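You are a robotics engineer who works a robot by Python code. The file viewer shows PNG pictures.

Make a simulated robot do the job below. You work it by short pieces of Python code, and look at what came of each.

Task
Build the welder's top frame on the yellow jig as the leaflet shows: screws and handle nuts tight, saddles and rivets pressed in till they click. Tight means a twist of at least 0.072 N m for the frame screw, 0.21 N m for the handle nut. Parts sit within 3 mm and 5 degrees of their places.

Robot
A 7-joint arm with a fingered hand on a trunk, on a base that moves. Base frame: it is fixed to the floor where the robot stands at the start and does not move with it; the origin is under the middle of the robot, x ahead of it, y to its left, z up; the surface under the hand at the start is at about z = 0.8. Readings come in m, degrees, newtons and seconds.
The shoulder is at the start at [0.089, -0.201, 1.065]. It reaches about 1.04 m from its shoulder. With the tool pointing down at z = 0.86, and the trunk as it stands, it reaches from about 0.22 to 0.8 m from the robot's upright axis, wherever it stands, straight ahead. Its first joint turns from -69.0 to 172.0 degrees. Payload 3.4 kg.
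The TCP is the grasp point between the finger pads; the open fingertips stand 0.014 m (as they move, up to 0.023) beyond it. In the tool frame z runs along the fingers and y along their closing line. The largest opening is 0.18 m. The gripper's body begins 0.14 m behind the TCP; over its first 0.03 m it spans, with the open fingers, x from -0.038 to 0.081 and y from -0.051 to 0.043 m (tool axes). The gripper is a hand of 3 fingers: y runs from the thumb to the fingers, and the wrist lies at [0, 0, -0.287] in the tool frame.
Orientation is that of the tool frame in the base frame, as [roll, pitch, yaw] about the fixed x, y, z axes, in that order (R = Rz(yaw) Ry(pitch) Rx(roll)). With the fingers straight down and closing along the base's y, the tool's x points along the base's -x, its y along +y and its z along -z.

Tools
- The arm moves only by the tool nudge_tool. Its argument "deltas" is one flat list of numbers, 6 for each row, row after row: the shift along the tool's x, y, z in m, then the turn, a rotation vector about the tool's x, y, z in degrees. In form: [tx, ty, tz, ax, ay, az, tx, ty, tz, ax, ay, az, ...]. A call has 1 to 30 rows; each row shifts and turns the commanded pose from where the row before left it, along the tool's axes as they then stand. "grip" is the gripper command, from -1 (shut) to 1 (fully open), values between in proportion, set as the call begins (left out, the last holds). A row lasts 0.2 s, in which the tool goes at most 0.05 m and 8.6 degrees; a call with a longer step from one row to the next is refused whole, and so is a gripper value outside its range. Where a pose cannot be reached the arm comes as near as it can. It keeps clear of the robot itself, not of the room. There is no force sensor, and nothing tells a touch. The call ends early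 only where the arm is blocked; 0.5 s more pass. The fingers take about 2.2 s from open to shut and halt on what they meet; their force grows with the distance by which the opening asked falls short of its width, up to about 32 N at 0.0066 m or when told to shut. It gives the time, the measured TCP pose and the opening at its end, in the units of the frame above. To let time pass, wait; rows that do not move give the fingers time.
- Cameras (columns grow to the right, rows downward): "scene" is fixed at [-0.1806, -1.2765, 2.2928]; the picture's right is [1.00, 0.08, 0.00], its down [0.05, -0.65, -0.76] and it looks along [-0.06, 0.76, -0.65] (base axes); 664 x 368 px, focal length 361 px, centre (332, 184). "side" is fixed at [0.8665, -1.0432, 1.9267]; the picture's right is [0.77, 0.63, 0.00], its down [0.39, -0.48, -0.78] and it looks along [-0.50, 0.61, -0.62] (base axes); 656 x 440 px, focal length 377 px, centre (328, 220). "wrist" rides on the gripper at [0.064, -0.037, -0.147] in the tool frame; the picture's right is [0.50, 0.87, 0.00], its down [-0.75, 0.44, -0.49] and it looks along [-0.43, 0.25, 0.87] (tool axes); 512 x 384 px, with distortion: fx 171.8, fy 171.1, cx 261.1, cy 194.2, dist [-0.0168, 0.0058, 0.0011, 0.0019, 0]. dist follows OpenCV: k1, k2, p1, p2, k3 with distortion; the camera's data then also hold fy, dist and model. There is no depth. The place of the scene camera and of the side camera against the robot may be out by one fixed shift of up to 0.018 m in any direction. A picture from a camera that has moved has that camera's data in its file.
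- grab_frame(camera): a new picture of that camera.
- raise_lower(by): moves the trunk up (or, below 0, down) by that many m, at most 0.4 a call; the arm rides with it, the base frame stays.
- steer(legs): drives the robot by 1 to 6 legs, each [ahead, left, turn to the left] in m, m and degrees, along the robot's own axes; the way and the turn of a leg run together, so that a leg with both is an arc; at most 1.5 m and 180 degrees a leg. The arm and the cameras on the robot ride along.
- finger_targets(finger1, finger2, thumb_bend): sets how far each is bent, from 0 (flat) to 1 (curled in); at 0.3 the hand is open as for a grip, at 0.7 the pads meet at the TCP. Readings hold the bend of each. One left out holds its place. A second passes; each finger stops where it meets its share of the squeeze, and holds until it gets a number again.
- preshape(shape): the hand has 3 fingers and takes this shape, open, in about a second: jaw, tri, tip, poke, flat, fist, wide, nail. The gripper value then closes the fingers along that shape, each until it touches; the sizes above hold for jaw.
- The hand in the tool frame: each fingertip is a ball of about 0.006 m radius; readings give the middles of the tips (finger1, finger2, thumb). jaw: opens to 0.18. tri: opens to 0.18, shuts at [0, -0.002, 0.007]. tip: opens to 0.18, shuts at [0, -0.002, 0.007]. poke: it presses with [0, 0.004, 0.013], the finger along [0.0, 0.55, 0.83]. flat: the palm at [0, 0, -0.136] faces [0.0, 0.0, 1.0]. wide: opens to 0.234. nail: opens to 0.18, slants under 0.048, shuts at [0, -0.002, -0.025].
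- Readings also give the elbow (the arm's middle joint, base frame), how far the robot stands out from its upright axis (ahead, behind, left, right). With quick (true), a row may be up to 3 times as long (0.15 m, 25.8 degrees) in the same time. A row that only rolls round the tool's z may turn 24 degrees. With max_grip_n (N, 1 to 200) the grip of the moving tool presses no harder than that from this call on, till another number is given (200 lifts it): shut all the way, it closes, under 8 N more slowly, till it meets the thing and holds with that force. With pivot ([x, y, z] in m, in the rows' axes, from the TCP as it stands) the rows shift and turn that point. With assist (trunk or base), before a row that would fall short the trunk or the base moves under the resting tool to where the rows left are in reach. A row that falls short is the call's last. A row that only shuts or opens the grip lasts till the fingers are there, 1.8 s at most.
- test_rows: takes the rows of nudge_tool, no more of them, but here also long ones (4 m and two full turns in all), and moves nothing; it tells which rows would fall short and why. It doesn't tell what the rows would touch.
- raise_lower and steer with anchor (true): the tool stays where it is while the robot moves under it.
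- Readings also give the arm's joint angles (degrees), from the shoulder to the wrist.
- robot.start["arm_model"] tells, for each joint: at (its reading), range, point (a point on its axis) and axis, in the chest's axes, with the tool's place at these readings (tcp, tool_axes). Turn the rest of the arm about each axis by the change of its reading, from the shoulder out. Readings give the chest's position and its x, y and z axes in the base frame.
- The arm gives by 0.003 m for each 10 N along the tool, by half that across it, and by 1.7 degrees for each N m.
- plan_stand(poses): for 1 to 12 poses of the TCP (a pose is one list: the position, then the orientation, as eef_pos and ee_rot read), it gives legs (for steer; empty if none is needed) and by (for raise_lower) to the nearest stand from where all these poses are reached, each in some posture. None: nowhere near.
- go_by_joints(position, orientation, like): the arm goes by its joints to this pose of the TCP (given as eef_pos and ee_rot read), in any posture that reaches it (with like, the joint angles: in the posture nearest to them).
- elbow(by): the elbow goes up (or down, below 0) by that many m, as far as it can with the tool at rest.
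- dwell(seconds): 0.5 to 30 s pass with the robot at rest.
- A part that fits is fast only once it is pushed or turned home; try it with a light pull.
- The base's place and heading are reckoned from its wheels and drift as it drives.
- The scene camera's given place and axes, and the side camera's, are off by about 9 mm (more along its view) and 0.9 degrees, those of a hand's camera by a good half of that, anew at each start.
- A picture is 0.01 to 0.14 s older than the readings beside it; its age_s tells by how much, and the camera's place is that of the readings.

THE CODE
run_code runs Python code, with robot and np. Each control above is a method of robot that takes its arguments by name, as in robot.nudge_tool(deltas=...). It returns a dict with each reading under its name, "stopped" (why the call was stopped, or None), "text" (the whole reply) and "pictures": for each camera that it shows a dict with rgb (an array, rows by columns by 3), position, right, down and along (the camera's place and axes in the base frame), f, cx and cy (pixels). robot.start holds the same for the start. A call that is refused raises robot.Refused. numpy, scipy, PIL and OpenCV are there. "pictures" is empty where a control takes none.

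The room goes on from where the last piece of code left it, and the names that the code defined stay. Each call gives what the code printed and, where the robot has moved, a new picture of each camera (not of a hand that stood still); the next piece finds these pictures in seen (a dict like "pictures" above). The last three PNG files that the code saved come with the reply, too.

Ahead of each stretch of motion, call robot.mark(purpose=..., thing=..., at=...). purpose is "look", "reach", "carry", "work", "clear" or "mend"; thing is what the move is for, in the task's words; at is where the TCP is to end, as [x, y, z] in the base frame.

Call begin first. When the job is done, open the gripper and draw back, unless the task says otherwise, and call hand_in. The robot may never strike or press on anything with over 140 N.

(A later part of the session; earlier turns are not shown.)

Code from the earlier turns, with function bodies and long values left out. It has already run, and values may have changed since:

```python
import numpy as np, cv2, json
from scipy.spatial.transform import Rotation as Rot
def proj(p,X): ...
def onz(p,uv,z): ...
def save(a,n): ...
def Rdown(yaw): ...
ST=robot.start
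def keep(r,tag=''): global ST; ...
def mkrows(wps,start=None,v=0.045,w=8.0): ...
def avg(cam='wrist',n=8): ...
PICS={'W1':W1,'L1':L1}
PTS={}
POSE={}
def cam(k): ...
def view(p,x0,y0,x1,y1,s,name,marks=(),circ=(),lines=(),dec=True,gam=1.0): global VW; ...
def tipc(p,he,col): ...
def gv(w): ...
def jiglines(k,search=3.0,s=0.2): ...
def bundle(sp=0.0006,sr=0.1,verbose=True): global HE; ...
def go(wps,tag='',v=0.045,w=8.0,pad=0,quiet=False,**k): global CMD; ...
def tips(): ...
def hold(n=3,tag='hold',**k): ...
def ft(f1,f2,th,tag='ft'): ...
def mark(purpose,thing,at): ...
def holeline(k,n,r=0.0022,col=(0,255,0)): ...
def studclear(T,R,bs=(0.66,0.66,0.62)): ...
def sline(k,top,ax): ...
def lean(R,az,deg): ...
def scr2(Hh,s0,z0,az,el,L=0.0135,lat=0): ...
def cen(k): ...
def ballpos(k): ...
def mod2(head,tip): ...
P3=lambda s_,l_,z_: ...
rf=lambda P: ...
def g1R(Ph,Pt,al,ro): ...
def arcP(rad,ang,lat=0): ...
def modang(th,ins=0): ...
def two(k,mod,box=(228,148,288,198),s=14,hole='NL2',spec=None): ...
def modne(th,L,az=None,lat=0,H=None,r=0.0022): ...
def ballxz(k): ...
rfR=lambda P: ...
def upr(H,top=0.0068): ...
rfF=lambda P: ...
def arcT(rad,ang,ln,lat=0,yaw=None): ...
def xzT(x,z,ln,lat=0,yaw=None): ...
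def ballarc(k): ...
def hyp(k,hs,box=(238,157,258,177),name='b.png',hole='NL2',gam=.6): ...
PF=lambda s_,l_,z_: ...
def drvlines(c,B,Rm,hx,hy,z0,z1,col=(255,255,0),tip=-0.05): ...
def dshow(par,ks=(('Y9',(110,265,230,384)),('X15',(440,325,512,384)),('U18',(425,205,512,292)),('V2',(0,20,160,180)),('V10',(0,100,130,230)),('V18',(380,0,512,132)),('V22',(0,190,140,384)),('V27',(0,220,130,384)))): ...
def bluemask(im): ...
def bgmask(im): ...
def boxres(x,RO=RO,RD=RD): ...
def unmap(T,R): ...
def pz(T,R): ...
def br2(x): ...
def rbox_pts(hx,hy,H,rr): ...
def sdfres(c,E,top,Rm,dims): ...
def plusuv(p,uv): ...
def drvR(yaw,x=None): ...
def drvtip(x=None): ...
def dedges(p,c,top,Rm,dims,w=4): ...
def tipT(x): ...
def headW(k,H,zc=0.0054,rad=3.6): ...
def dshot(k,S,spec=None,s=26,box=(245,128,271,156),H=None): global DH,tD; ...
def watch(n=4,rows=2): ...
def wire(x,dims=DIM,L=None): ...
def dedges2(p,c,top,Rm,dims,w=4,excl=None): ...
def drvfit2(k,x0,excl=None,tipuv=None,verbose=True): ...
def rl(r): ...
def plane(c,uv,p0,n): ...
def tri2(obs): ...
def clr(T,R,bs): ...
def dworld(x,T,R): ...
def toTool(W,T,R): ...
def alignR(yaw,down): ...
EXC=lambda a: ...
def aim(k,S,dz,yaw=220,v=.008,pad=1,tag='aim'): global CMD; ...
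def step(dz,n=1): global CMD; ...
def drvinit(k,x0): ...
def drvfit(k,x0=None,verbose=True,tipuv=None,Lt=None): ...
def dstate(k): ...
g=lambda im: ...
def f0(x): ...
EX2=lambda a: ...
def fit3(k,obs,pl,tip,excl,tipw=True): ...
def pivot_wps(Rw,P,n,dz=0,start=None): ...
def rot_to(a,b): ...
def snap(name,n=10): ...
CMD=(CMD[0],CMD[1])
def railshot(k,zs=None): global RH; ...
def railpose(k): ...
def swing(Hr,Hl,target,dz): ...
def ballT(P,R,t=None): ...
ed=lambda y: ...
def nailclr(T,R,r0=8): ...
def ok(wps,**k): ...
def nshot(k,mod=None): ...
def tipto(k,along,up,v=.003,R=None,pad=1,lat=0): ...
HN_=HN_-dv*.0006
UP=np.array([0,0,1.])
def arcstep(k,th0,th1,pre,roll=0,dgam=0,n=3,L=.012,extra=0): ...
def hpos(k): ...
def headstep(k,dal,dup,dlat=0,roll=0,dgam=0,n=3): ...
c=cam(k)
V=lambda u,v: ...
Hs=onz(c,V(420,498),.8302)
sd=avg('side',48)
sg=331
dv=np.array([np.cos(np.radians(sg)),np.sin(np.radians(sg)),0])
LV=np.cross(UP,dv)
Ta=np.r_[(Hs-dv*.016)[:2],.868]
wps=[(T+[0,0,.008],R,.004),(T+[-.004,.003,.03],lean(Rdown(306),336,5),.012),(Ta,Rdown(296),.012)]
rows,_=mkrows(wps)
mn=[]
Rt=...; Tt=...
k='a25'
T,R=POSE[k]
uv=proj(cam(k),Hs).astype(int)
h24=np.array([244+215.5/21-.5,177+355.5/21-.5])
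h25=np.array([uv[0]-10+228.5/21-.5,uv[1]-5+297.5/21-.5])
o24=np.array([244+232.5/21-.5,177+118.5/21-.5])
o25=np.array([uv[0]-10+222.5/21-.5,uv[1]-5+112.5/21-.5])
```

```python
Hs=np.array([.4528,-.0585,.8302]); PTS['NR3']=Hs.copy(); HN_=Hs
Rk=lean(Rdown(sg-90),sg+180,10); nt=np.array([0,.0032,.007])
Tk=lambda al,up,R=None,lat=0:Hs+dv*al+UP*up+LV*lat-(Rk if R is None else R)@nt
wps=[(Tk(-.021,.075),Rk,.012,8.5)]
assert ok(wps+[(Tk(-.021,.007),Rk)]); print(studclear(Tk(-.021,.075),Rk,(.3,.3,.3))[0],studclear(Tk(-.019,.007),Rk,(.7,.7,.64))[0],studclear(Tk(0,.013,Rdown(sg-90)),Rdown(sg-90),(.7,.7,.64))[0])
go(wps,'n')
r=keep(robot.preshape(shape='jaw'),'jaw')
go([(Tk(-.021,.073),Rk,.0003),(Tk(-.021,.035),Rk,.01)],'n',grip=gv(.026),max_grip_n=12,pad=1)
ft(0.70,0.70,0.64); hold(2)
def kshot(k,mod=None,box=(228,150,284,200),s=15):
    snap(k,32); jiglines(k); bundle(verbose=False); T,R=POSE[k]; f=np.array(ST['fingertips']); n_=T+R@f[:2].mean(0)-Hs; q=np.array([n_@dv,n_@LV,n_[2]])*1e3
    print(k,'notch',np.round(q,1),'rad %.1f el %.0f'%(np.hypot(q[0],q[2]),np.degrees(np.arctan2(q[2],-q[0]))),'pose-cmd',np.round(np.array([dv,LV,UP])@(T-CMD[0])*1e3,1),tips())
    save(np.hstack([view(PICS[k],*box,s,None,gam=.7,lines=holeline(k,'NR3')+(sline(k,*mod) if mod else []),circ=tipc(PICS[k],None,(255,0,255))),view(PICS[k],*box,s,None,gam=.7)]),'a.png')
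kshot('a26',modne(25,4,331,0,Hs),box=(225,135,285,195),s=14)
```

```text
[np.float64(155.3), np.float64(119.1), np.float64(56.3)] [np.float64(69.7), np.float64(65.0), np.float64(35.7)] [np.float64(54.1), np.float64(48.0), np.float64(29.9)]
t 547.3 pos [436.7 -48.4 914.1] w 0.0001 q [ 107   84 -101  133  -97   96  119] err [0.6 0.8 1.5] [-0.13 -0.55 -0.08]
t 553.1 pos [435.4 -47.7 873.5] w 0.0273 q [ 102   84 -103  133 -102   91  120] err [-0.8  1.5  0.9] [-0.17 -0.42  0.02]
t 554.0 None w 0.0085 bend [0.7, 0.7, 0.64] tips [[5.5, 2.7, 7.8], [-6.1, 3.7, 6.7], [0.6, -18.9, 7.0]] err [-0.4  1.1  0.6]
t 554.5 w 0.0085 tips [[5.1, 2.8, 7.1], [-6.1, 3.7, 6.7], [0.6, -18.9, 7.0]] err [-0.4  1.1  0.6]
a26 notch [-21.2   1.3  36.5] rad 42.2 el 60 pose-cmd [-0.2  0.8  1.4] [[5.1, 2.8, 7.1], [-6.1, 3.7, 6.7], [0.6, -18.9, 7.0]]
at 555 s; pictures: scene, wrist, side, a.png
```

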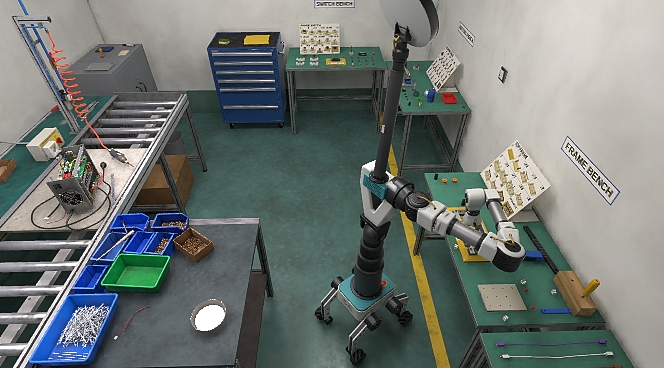

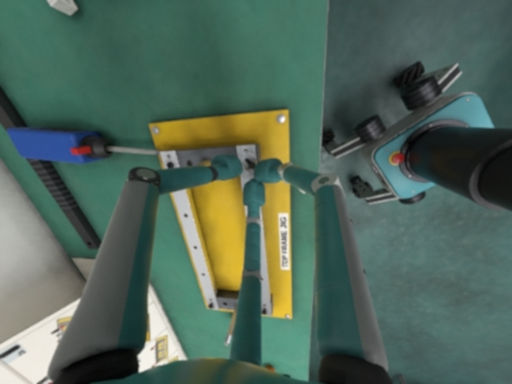

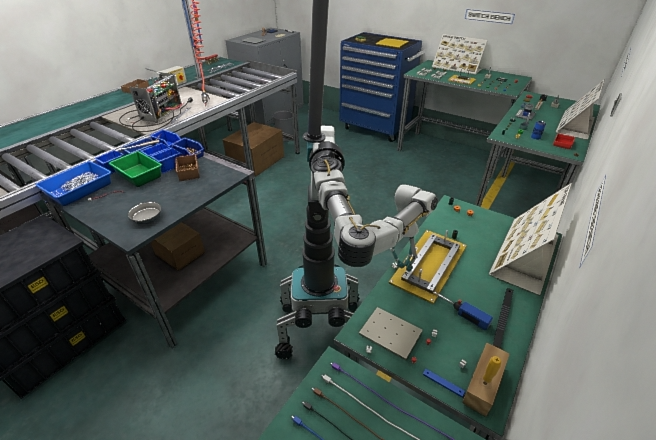

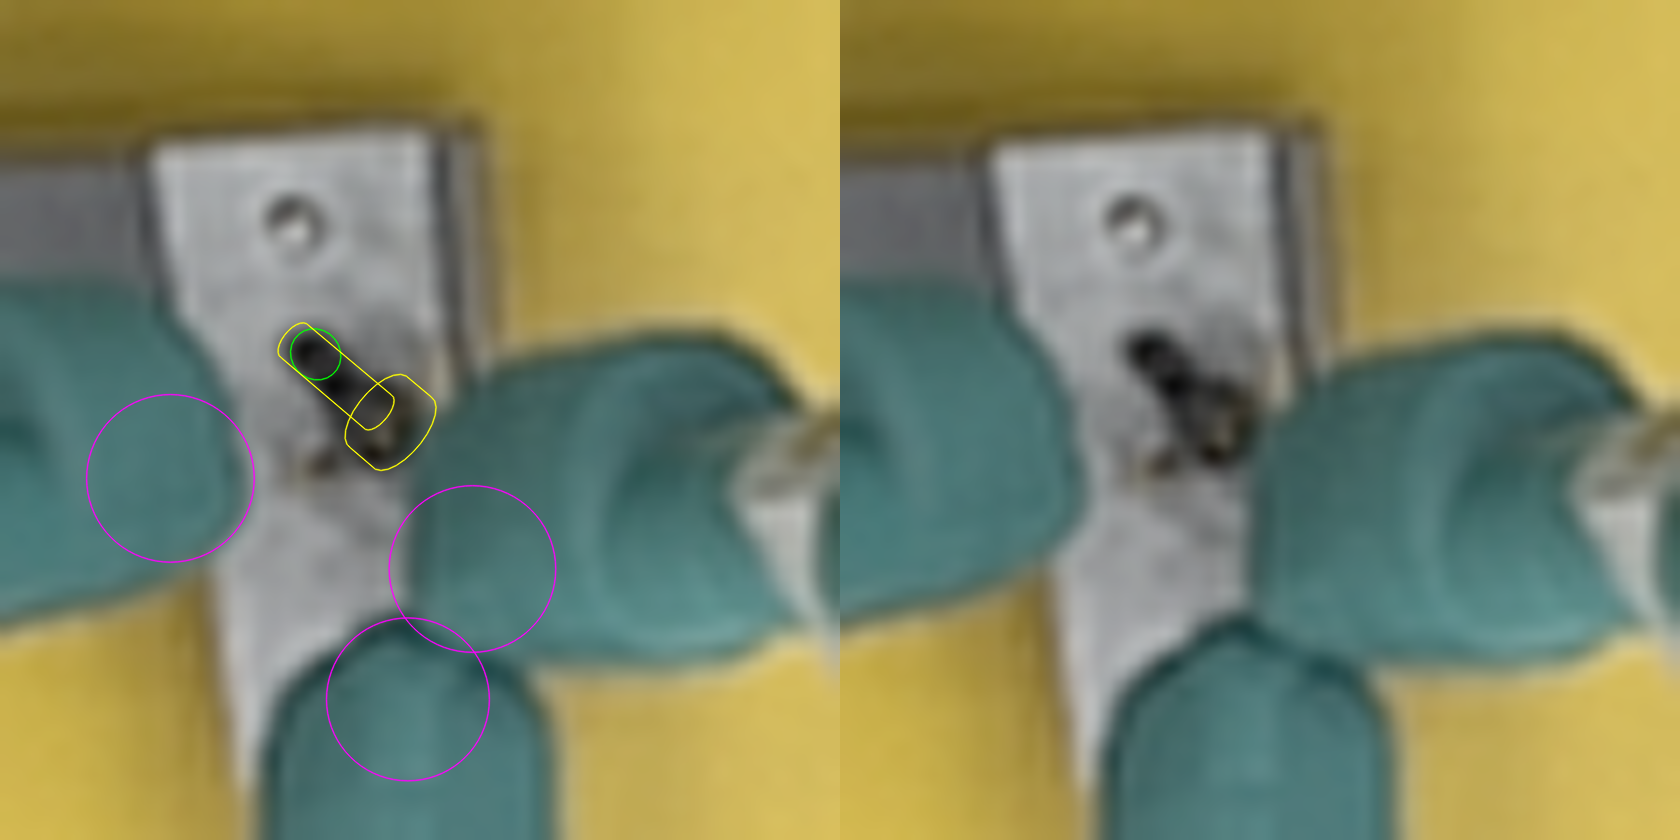

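```python
nt=np.array([-.0003,.0032,.007])
def notchto(k,pts,R=None,v=.003,f=1.0):
    T,Rm=POSE[k]; off=(T-CMD[0])*f; wps=[]
    for p in pts:
        R_=p[3] if len(p)>3 else CMD[1]
        wps.append((Tk(p[0]*1e-3,p[1]*1e-3,R_,p[2]*1e-3)-off,R_,v if len(p)<5 else p[4],3))
    return go(wps,'n',pad=1)
notchto('a26',[(-20,12,.4,Rk,.008),(-19,7.6,.4,Rk,.003),(-15,7.4,.4,Rk,.002)])
kshot('a27',modne(25,4,331,0,Hs))
```

```text
t 557.1 pos [441.1 -51.1 844.7] w 0.0085 q [  98   84 -104  131 -106   87  119] err [-0.1  1.7  1. ] [-0.17 -0.42  0.02]
a27 notch [-15.7   1.2   6.9] rad 17.1 el 24 pose-cmd [-0.7  1.6  1.7] [[5.8, 3.1, 7.1], [-6.4, 4.0, 8.4], [0.6, -18.9, 7.0]]
at 557 s; pictures: scene, wrist, side, a.png
```

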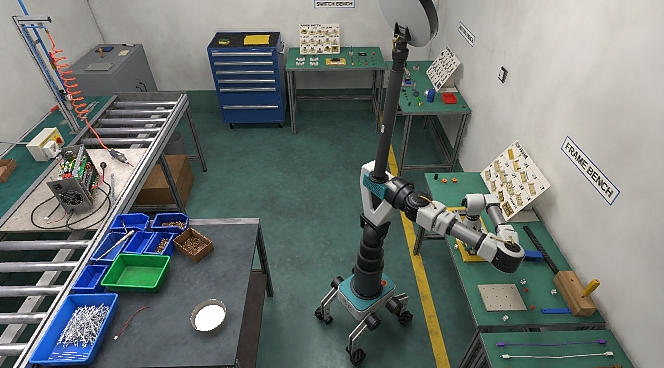

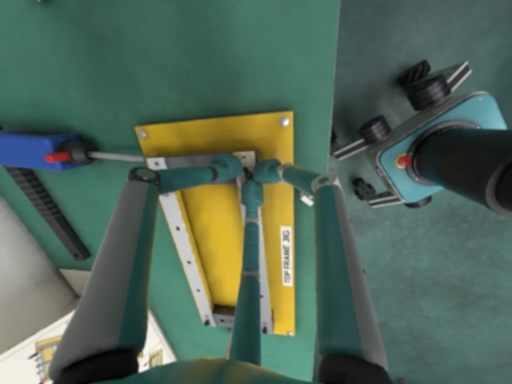

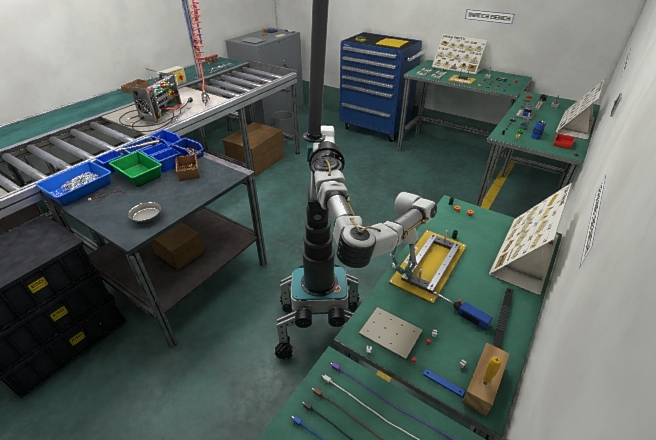

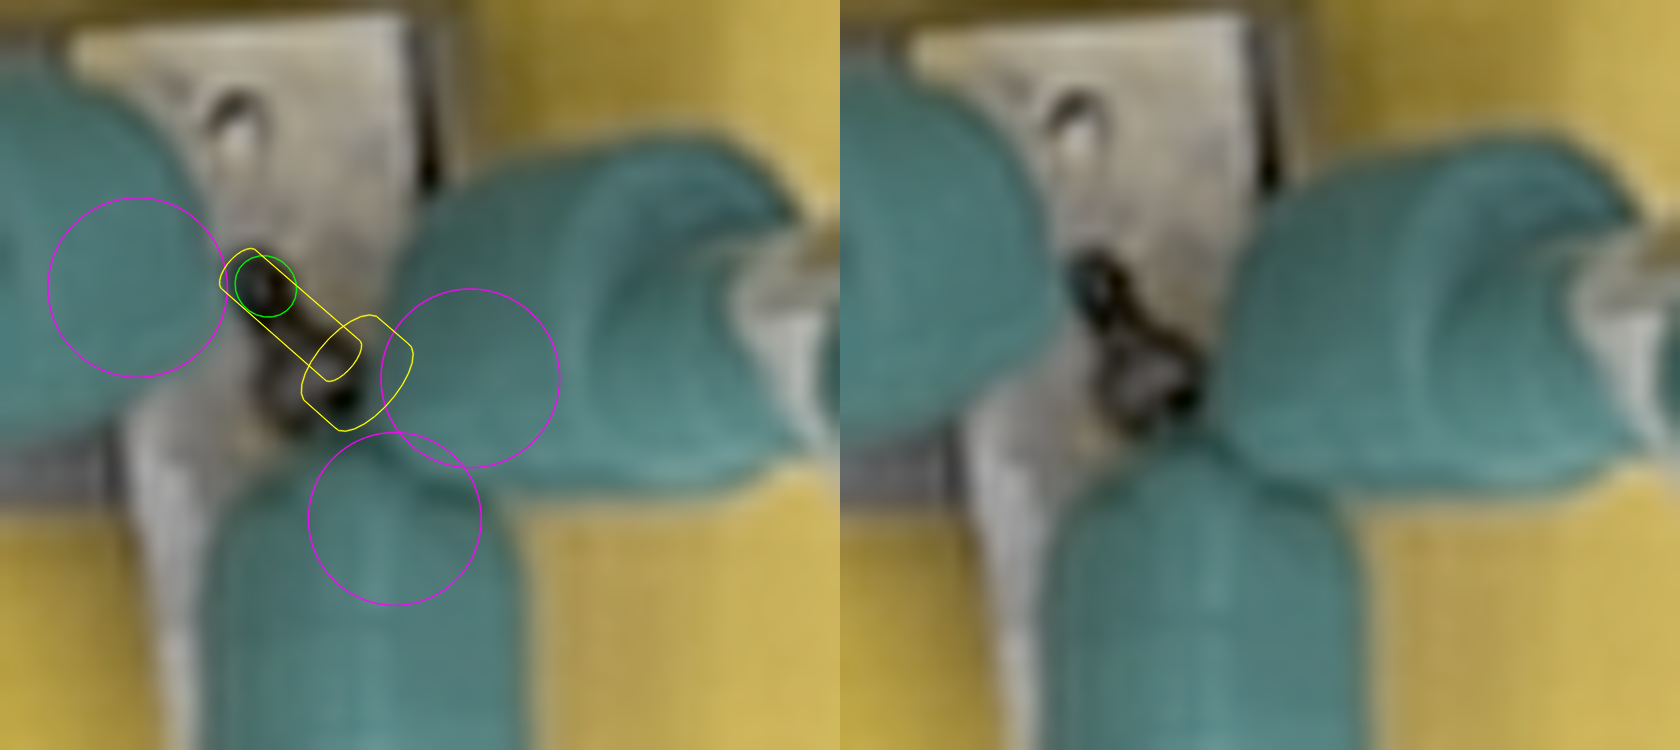

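```python
k='a27'; c=cam(k); V=lambda u,v:np.array([228+(u+.5)/15-.5,150+(v+.5)/15-.5]); M3=np.array([dv,LV,UP])
print('hole',np.round(M3@(onz(c,V(260,283),.8302)-Hs)*1e3,1))
for z in (3.8,5,7): print(z,np.round(M3@(onz(c,V(312,385),.8302+z*1e-3)-Hs)*1e3,1))
T,R=POSE[k]; print(np.round((np.array(ST['fingertips'])@R.T+T-Hs)@M3.T*1e3,1),np.round(M3@(PTS['Cni']-Hs)*1e3,1))
hyp(k,[(20,4.2,318,0,Hs),(30,3.8,322,0,Hs),(42,3.5,325,0,Hs)],box=(238,163,258,183),hole='NR3',gam=.6)
```

```text
hole [0.4 0.  0. ]
3.8 [-6.4  3.   3.8]
5 [-6.5  2.5  5. ]
7 [-6.6  1.7  7. ]
[[-15.4  -4.9   7.6]
 [-16.    7.3   6.1]
 [  6.3   0.3  11.6]] [-6.7  9.   3.5]
at 557 s; pictures: b.png
```

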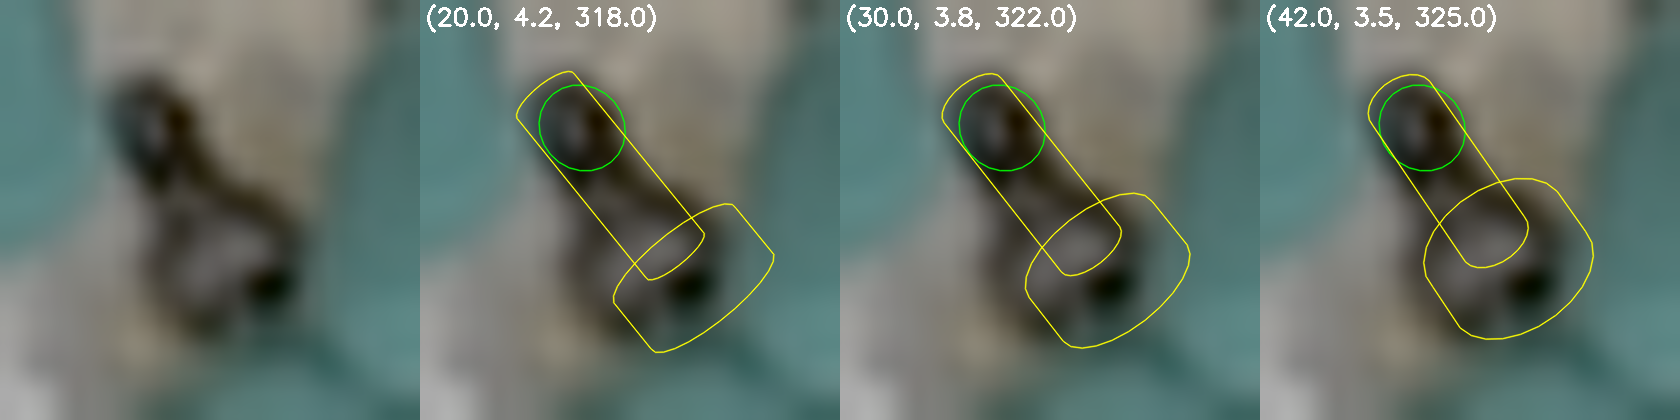

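```python
notchto('a27',[(-13.6,7.8,1.3,Rk,.0012),(-11,10,0.9,Rk,.0012),(-9,11,0.5,Rk,.0012)],f=.85)
kshot('a28',modne(70,3.3,331,0,Hs))
```

```text
t 559.4 pos [447.2 -54.7 847.7] w 0.0084 q [  99   85 -104  131 -106   88  118] err [0.6 1.7 0.4] [-0.17 -0.42  0.02]
a28 notch [-7.7  0.8 10.6] rad 13.1 el 54 pose-cmd [0.1 1.6 0.9] [[5.8, 3.1, 7.1], [-6.6, 2.2, 6.7], [0.6, -18.9, 7.0]]
at 559 s; pictures: scene, wrist, side, a.png
```

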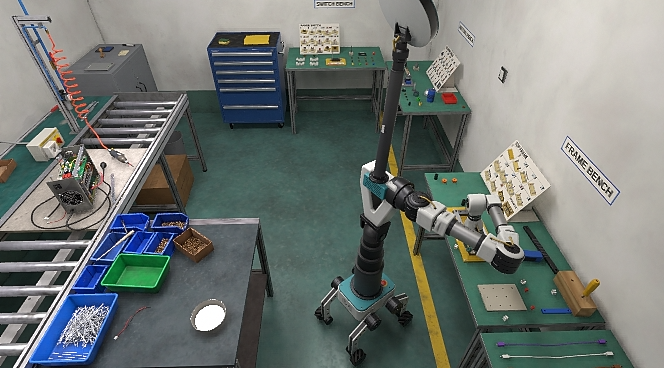

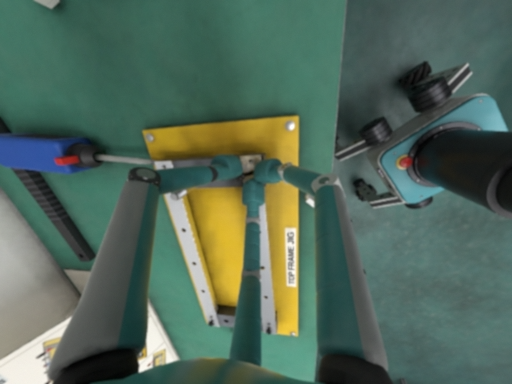

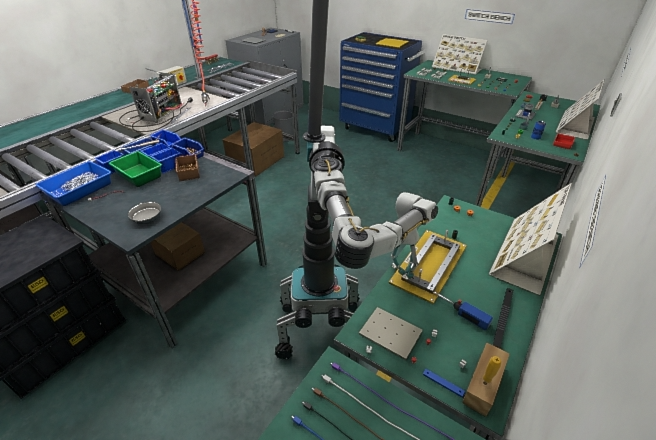

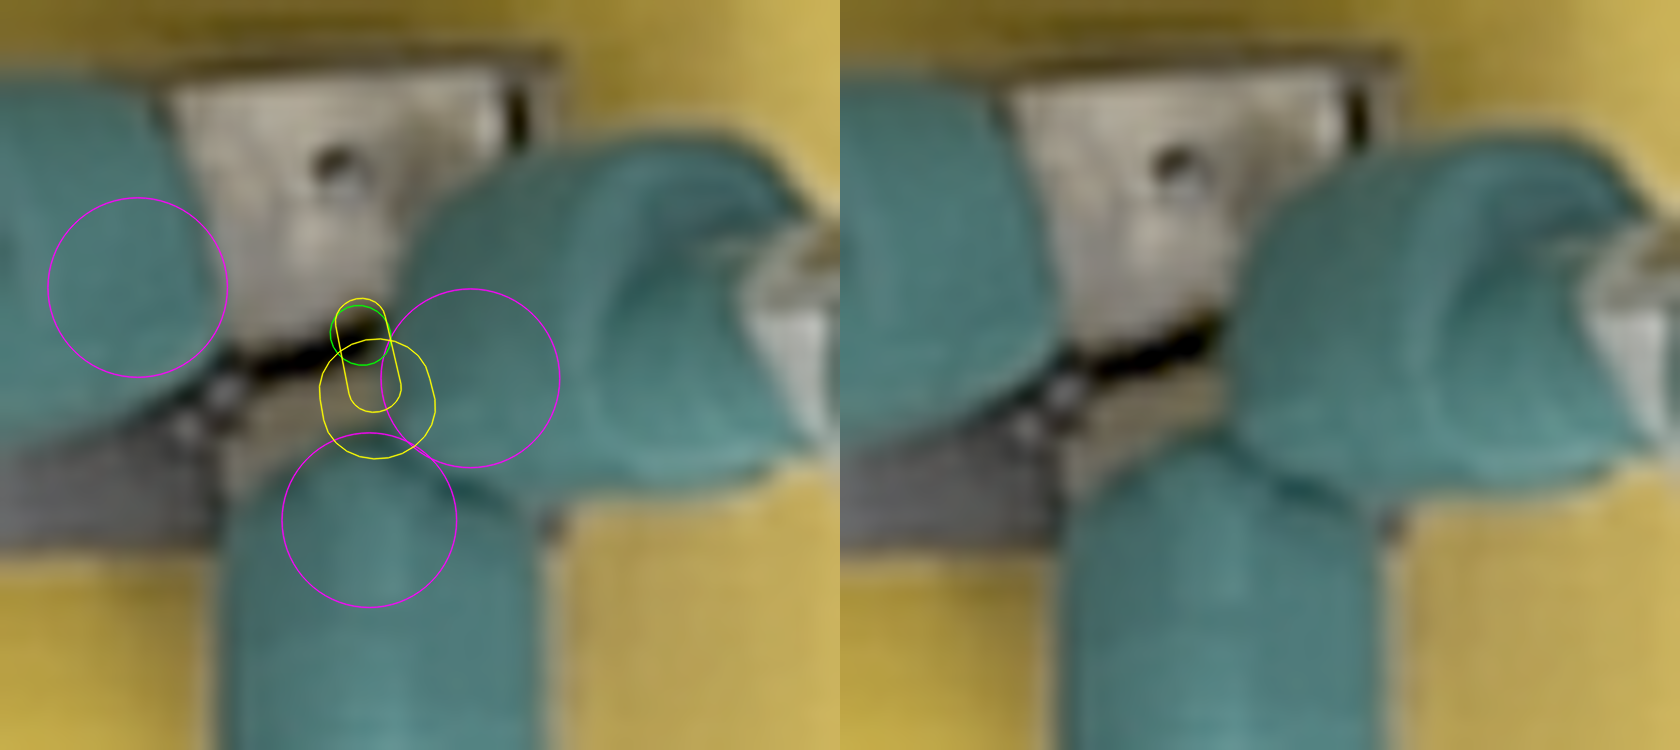

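```python
k='a28'; c=cam(k)
for nm,uv,z in [('head',(222,393),3.8),('shank',(270,368),2.8),('tip',(345,343),1.2),('dark',(365,330),0)]:
    d=onz(c,V(*uv),.8302+z*1e-3)-Hs; print(nm,np.round(d*1e3,1),round(np.degrees(np.arctan2(d[1],d[0]))))
hyp(k,[(12,1.5,205,0,Hs),(12,2.5,205,0,Hs),(5,1.5,205,0,Hs)],box=(237,163,257,183),hole='NR3',gam=.6)
T,R=POSE[k]; print(np.round((np.array(ST['fingertips'])@R.T+T-Hs)*1e3,1))
```

```text
head [9.1 3.8 3.8] 22
shank [5.9 2.  2.8] 19
tip [0.8 0.3 1.2] 19
dark [-0.4 -0.4  0. ] -132
[[-9.7 -0.8 10.3]
 [-3.   9.7 10.9]
 [11.7 -6.7 14.4]]
at 559 s; pictures: b.png
```

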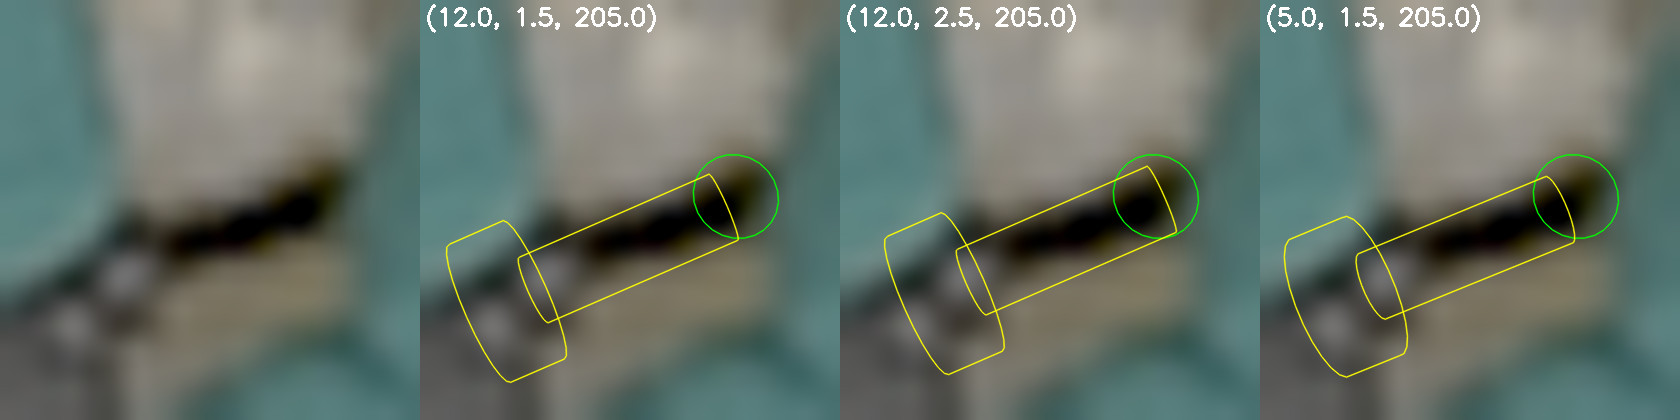

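```python
sg=202; dv=np.array([np.cos(np.radians(sg)),np.sin(np.radians(sg)),0]); LV=np.cross(UP,dv); M3=np.array([dv,LV,UP])
Rk=lean(Rdown(sg+30),sg+180,6); nt=np.array([-.003,-.0015,.007])
print(studclear(Tk(-.020,.007),Rk,(.64,.7,.7))[0],studclear(Tk(-.020,.025),Rk,(.64,.7,.7))[0],studclear(Tk(0,.013),Rk,(.64,.7,.7))[0])
for l in (0,-6): print(l,studclear(Tk(-.020,.007,lean(Rdown(sg+30),sg+180,l)),lean(Rdown(sg+30),sg+180,l),(.64,.7,.7))[0])
T,R=CMD
go([(T+[0,0,.012],R,.004),(Tk(-.012,.028),Rk,.008,4)],'n')
ft(0.64,0.70,0.70); hold(2)
def kshot(k,mod=None,box=(228,150,284,200),s=15,ix=(1,2)):
    snap(k,32); jiglines(k); bundle(verbose=False); T,R=POSE[k]; f=np.array(ST['fingertips']); n_=T+R@f[list(ix)].mean(0)-Hs; q=M3@n_*1e3
    print(k,'notch',np.round(q,1),'rad %.1f el %.0f'%(np.hypot(q[0],q[2]),np.degrees(np.arctan2(q[2],-q[0]))),'pose-cmd',np.round(M3@(T-CMD[0])*1e3,1),tips(),'stud',studclear(T,R,(.64,.7,.7))[0])
    save(np.hstack([view(PICS[k],*box,s,None,gam=.7,lines=holeline(k,'NR3')+(sline(k,*mod) if mod else []),circ=tipc(PICS[k],None,(255,0,255))),view(PICS[k],*box,s,None,gam=.7)]),'a.png')
kshot('a29',modne(8,2,203,0,Hs),box=(232,140,282,192),s=16)
```

```text
[np.float64(53.7), np.float64(34.7), np.float64(18.8)] [np.float64(53.7), np.float64(34.7), np.float64(18.8)] [np.float64(73.2), np.float64(50.7), np.float64(34.6)]
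0 [np.float64(53.8), np.float64(34.9), np.float64(21.7)]
-6 [np.float64(53.6), np.float64(34.8), np.float64(24.7)]
t 562.4 pos [461.3 -54.6 864.5] w 0.008 q [  98   87 -102  117  -89   87  110] err [-0.3  0.6 -1. ] [-0.05 -0.15 -0.11]
t 564.0 None w 0.0084 bend [0.64, 0.7, 0.7] tips [[17.3, 10.5, 7.3], [-6.1, 3.0, 7.0], [-0.1, -7.6, 6.4]] err [0.4 1.5 0.5]
t 564.5 w 0.0084 tips [[17.3, 10.5, 7.3], [-6.1, 3.0, 7.0], [-0.1, -7.6, 6.4]] err [0.5 1.6 0.6]
a29 notch [-14.2  -0.3  29.1] rad 32.4 el 64 pose-cmd [-1.7 -1.   0.8] [[17.3, 10.5, 7.3], [-6.1, 3.0, 7.0], [-0.1, -7.6, 6.4]] stud [np.float64(60.1), np.float64(40.4), np.float64(23.8)]
at 565 s; pictures: scene, wrist, side, a.png
```

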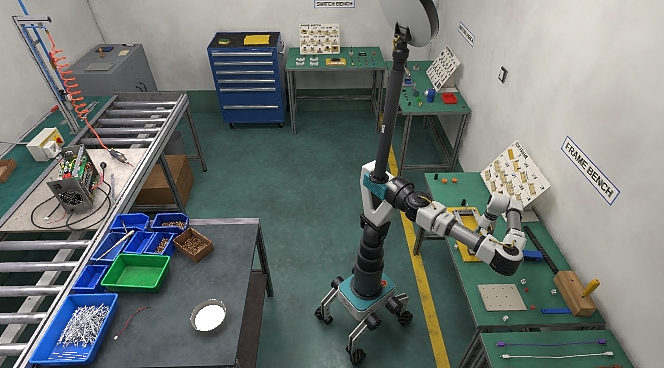

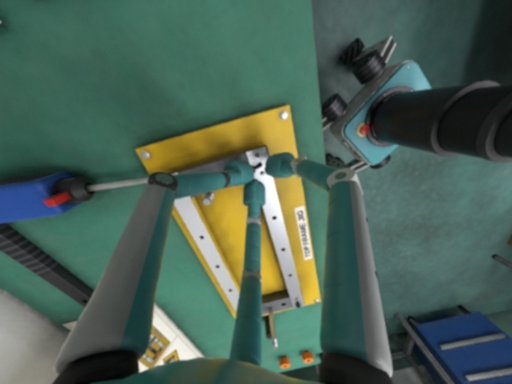

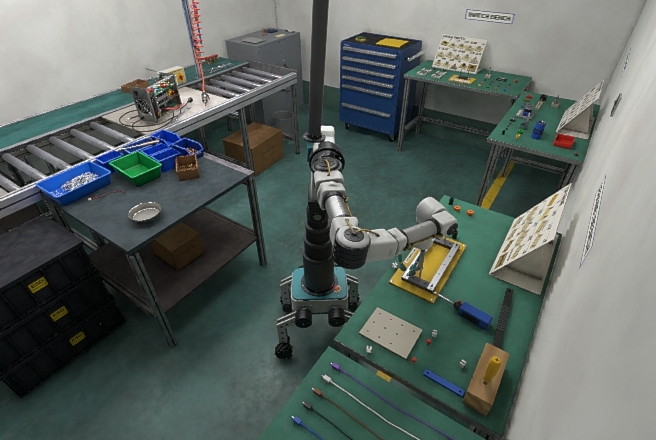

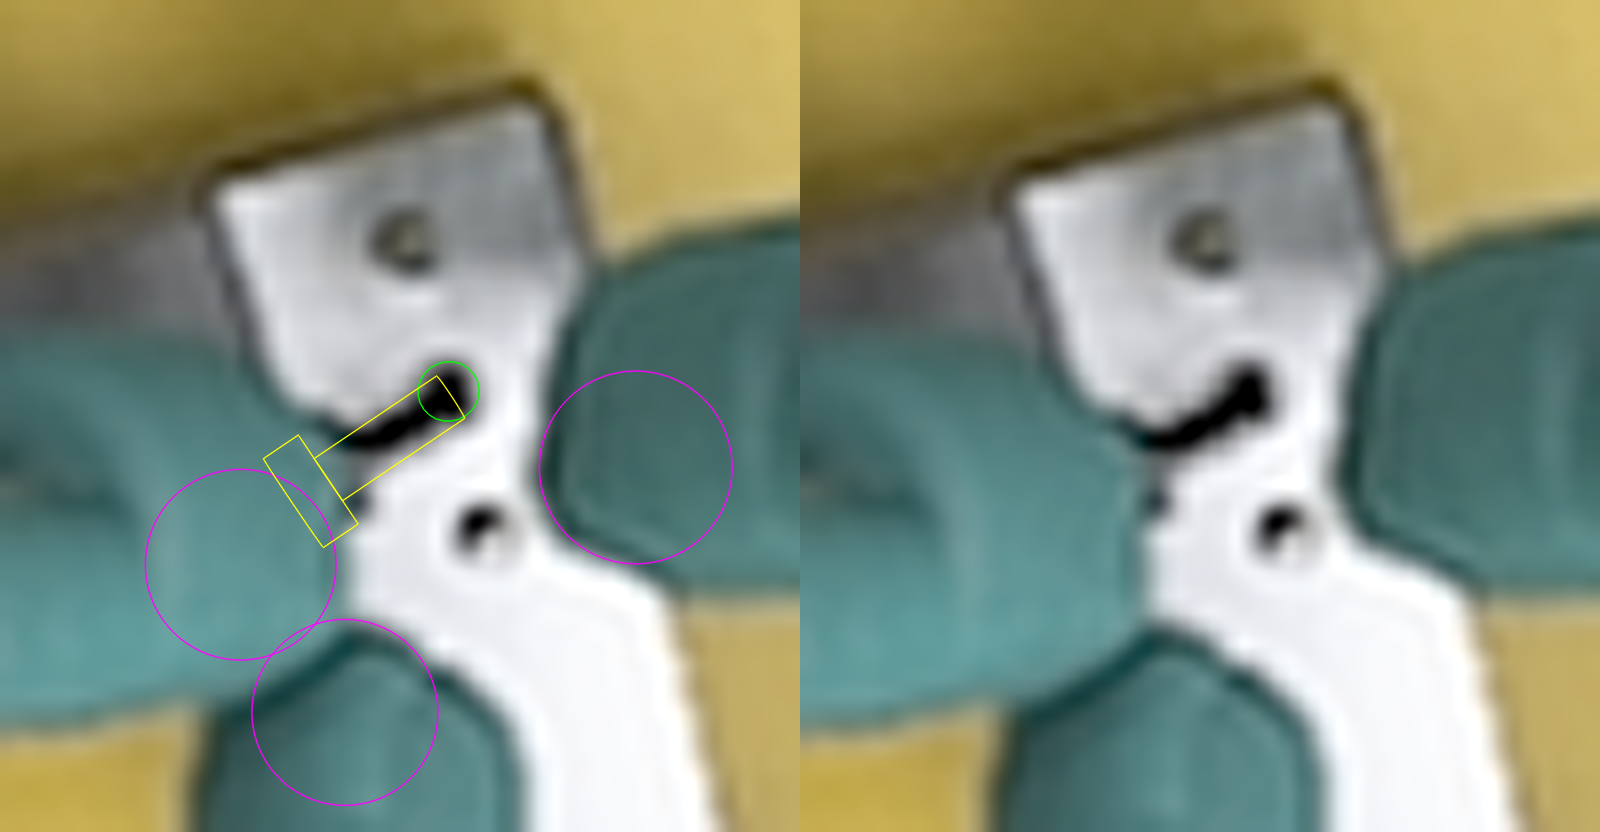

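```python
nt=np.array([-.0031,-.0022,.0067])
notchto('a29',[(-20.5,14,0,Rk,.006),(-21,6.2,0,Rk,.003),(-19.5,6.0,0,Rk,.0015)],f=.6)
kshot('a30',modne(12,3,203,0,Hs),box=(238,155,282,200),s=18)
```

```text
t 566.5 pos [469.1 -51.  843.7] w 0.0093 q [  96   86 -103  116  -90   84  110] err [1.9 2.  0.9] [-0.05 -0.15 -0.11]
a30 notch [-20.3  -0.2   6.3] rad 21.2 el 17 pose-cmd [-1.7 -0.9  0.8] [[17.7, 9.8, 7.1], [-6.1, 3.0, 7.0], [-0.1, -7.6, 6.4]] stud [np.float64(54.1), np.float64(35.4), np.float64(18.5)]
at 567 s; pictures: scene, wrist, side, a.png
```

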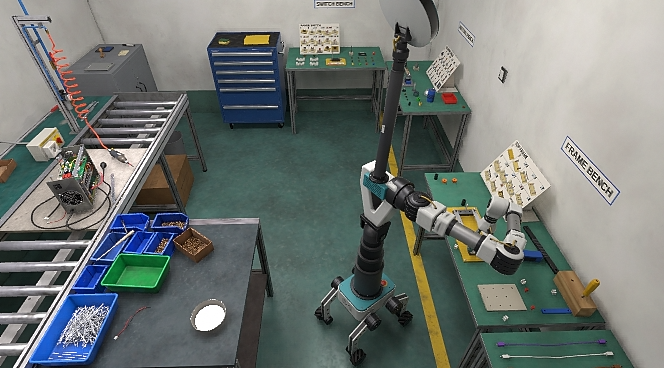

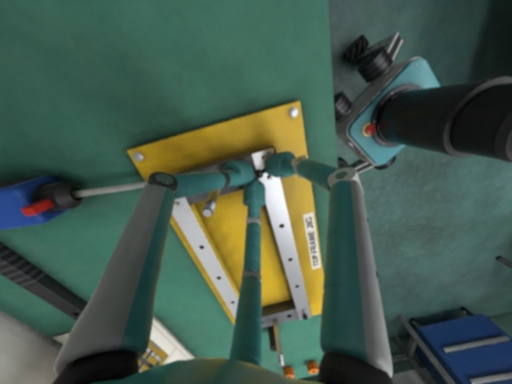

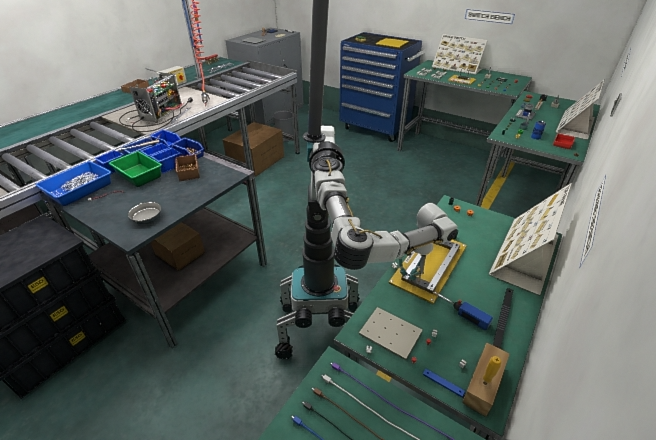

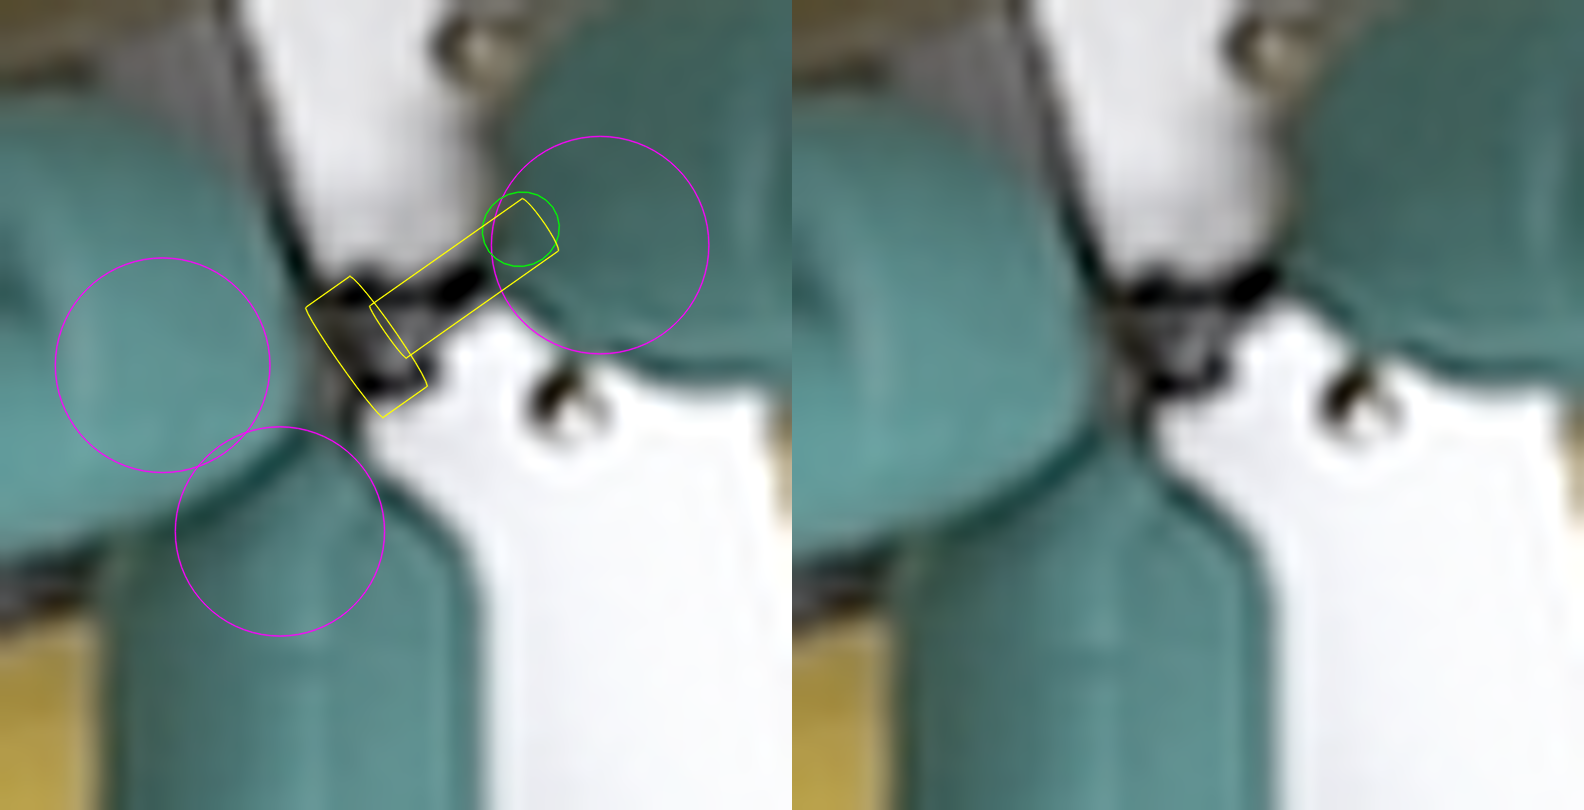

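```python
import inspect
k='a30'
mod=modne(12,3.3,203,0,Hs)
T,R=POSE[k]
save(np.hstack([view(PICS[k],228,150,284,200,15,None,gam=.7,lines=holeline(k,'NR3')+sline(k,*mod),circ=tipc(PICS[k],None,(255,0,255))),view(PICS[k],228,150,284,200,15,None,gam=.7)]),'a.png')
view(PICS[k],0,0,512,384,2,'b.png',gam=.8)
print(M3@(mod[0]-Hs)*1e3, M3@mod[1])
```

```text
[-11.80106685  -0.20598839   3.88136493] [ 0.97799862  0.01707103 -0.20791169]
at 567 s; pictures: a.png, b.png
```

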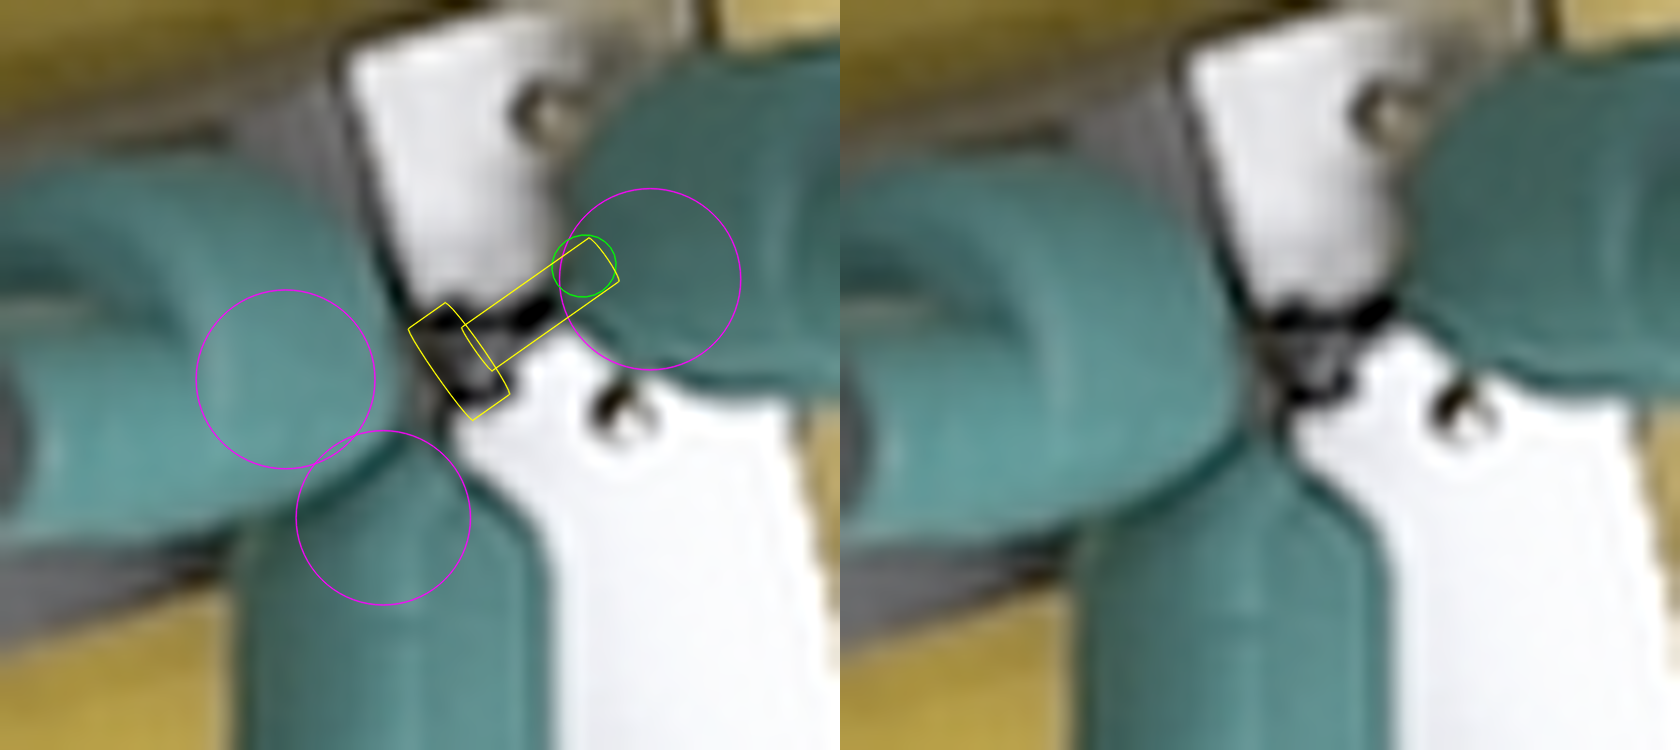

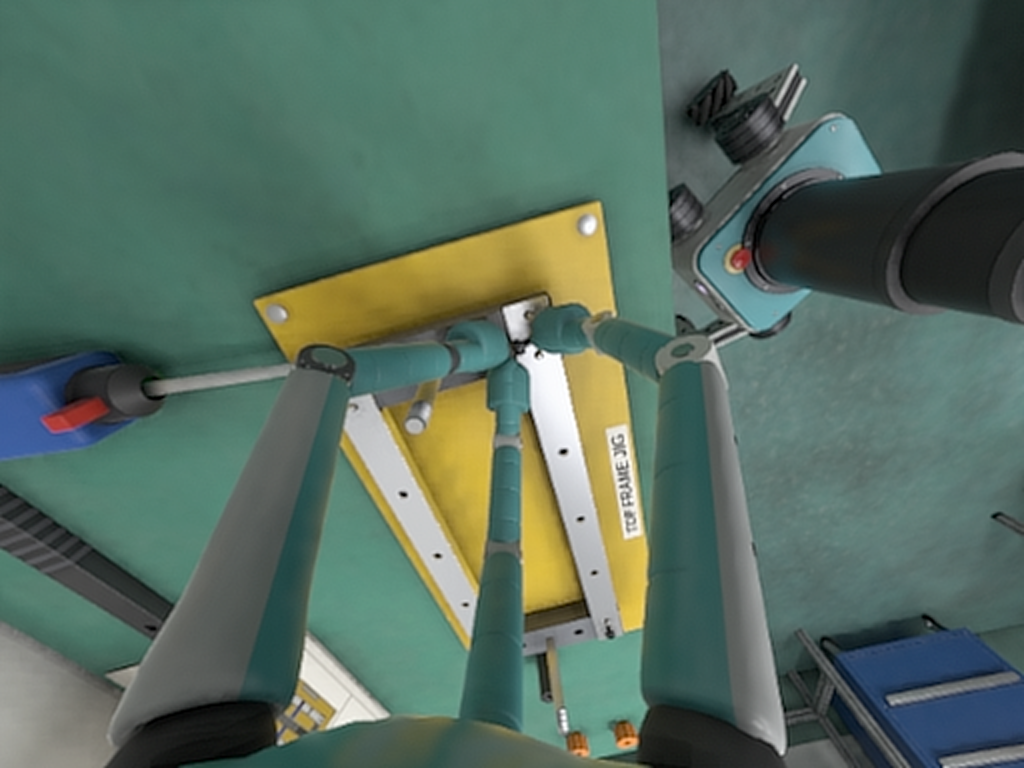

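```python
mark('mend','frame screw',Tk(-.0155,.0063))
notchto('a30',[(-15.6,6.2,-0.2,Rk,.004)])
kshot('a31',modne(12,3.8,203,0,Hs))
```

```text
t 567.7 pos [465.8 -52.  842.8] w 0.0094 q [  96   86 -103  116  -91   84  110] err [2.8 2.8 0.1] [-0.03 -0.29 -0.1 ]
a31 notch [-16.2  -0.6   6. ] rad 17.3 el 20 pose-cmd [-2.4 -1.1  1.1] [[17.7, 9.8, 7.1], [-6.2, 3.6, 8.0], [-0.1, -7.6, 6.4]] stud [np.float64(58.0), np.float64(38.6), np.float64(21.6)]
at 568 s; pictures: scene, wrist, side, a.png
```

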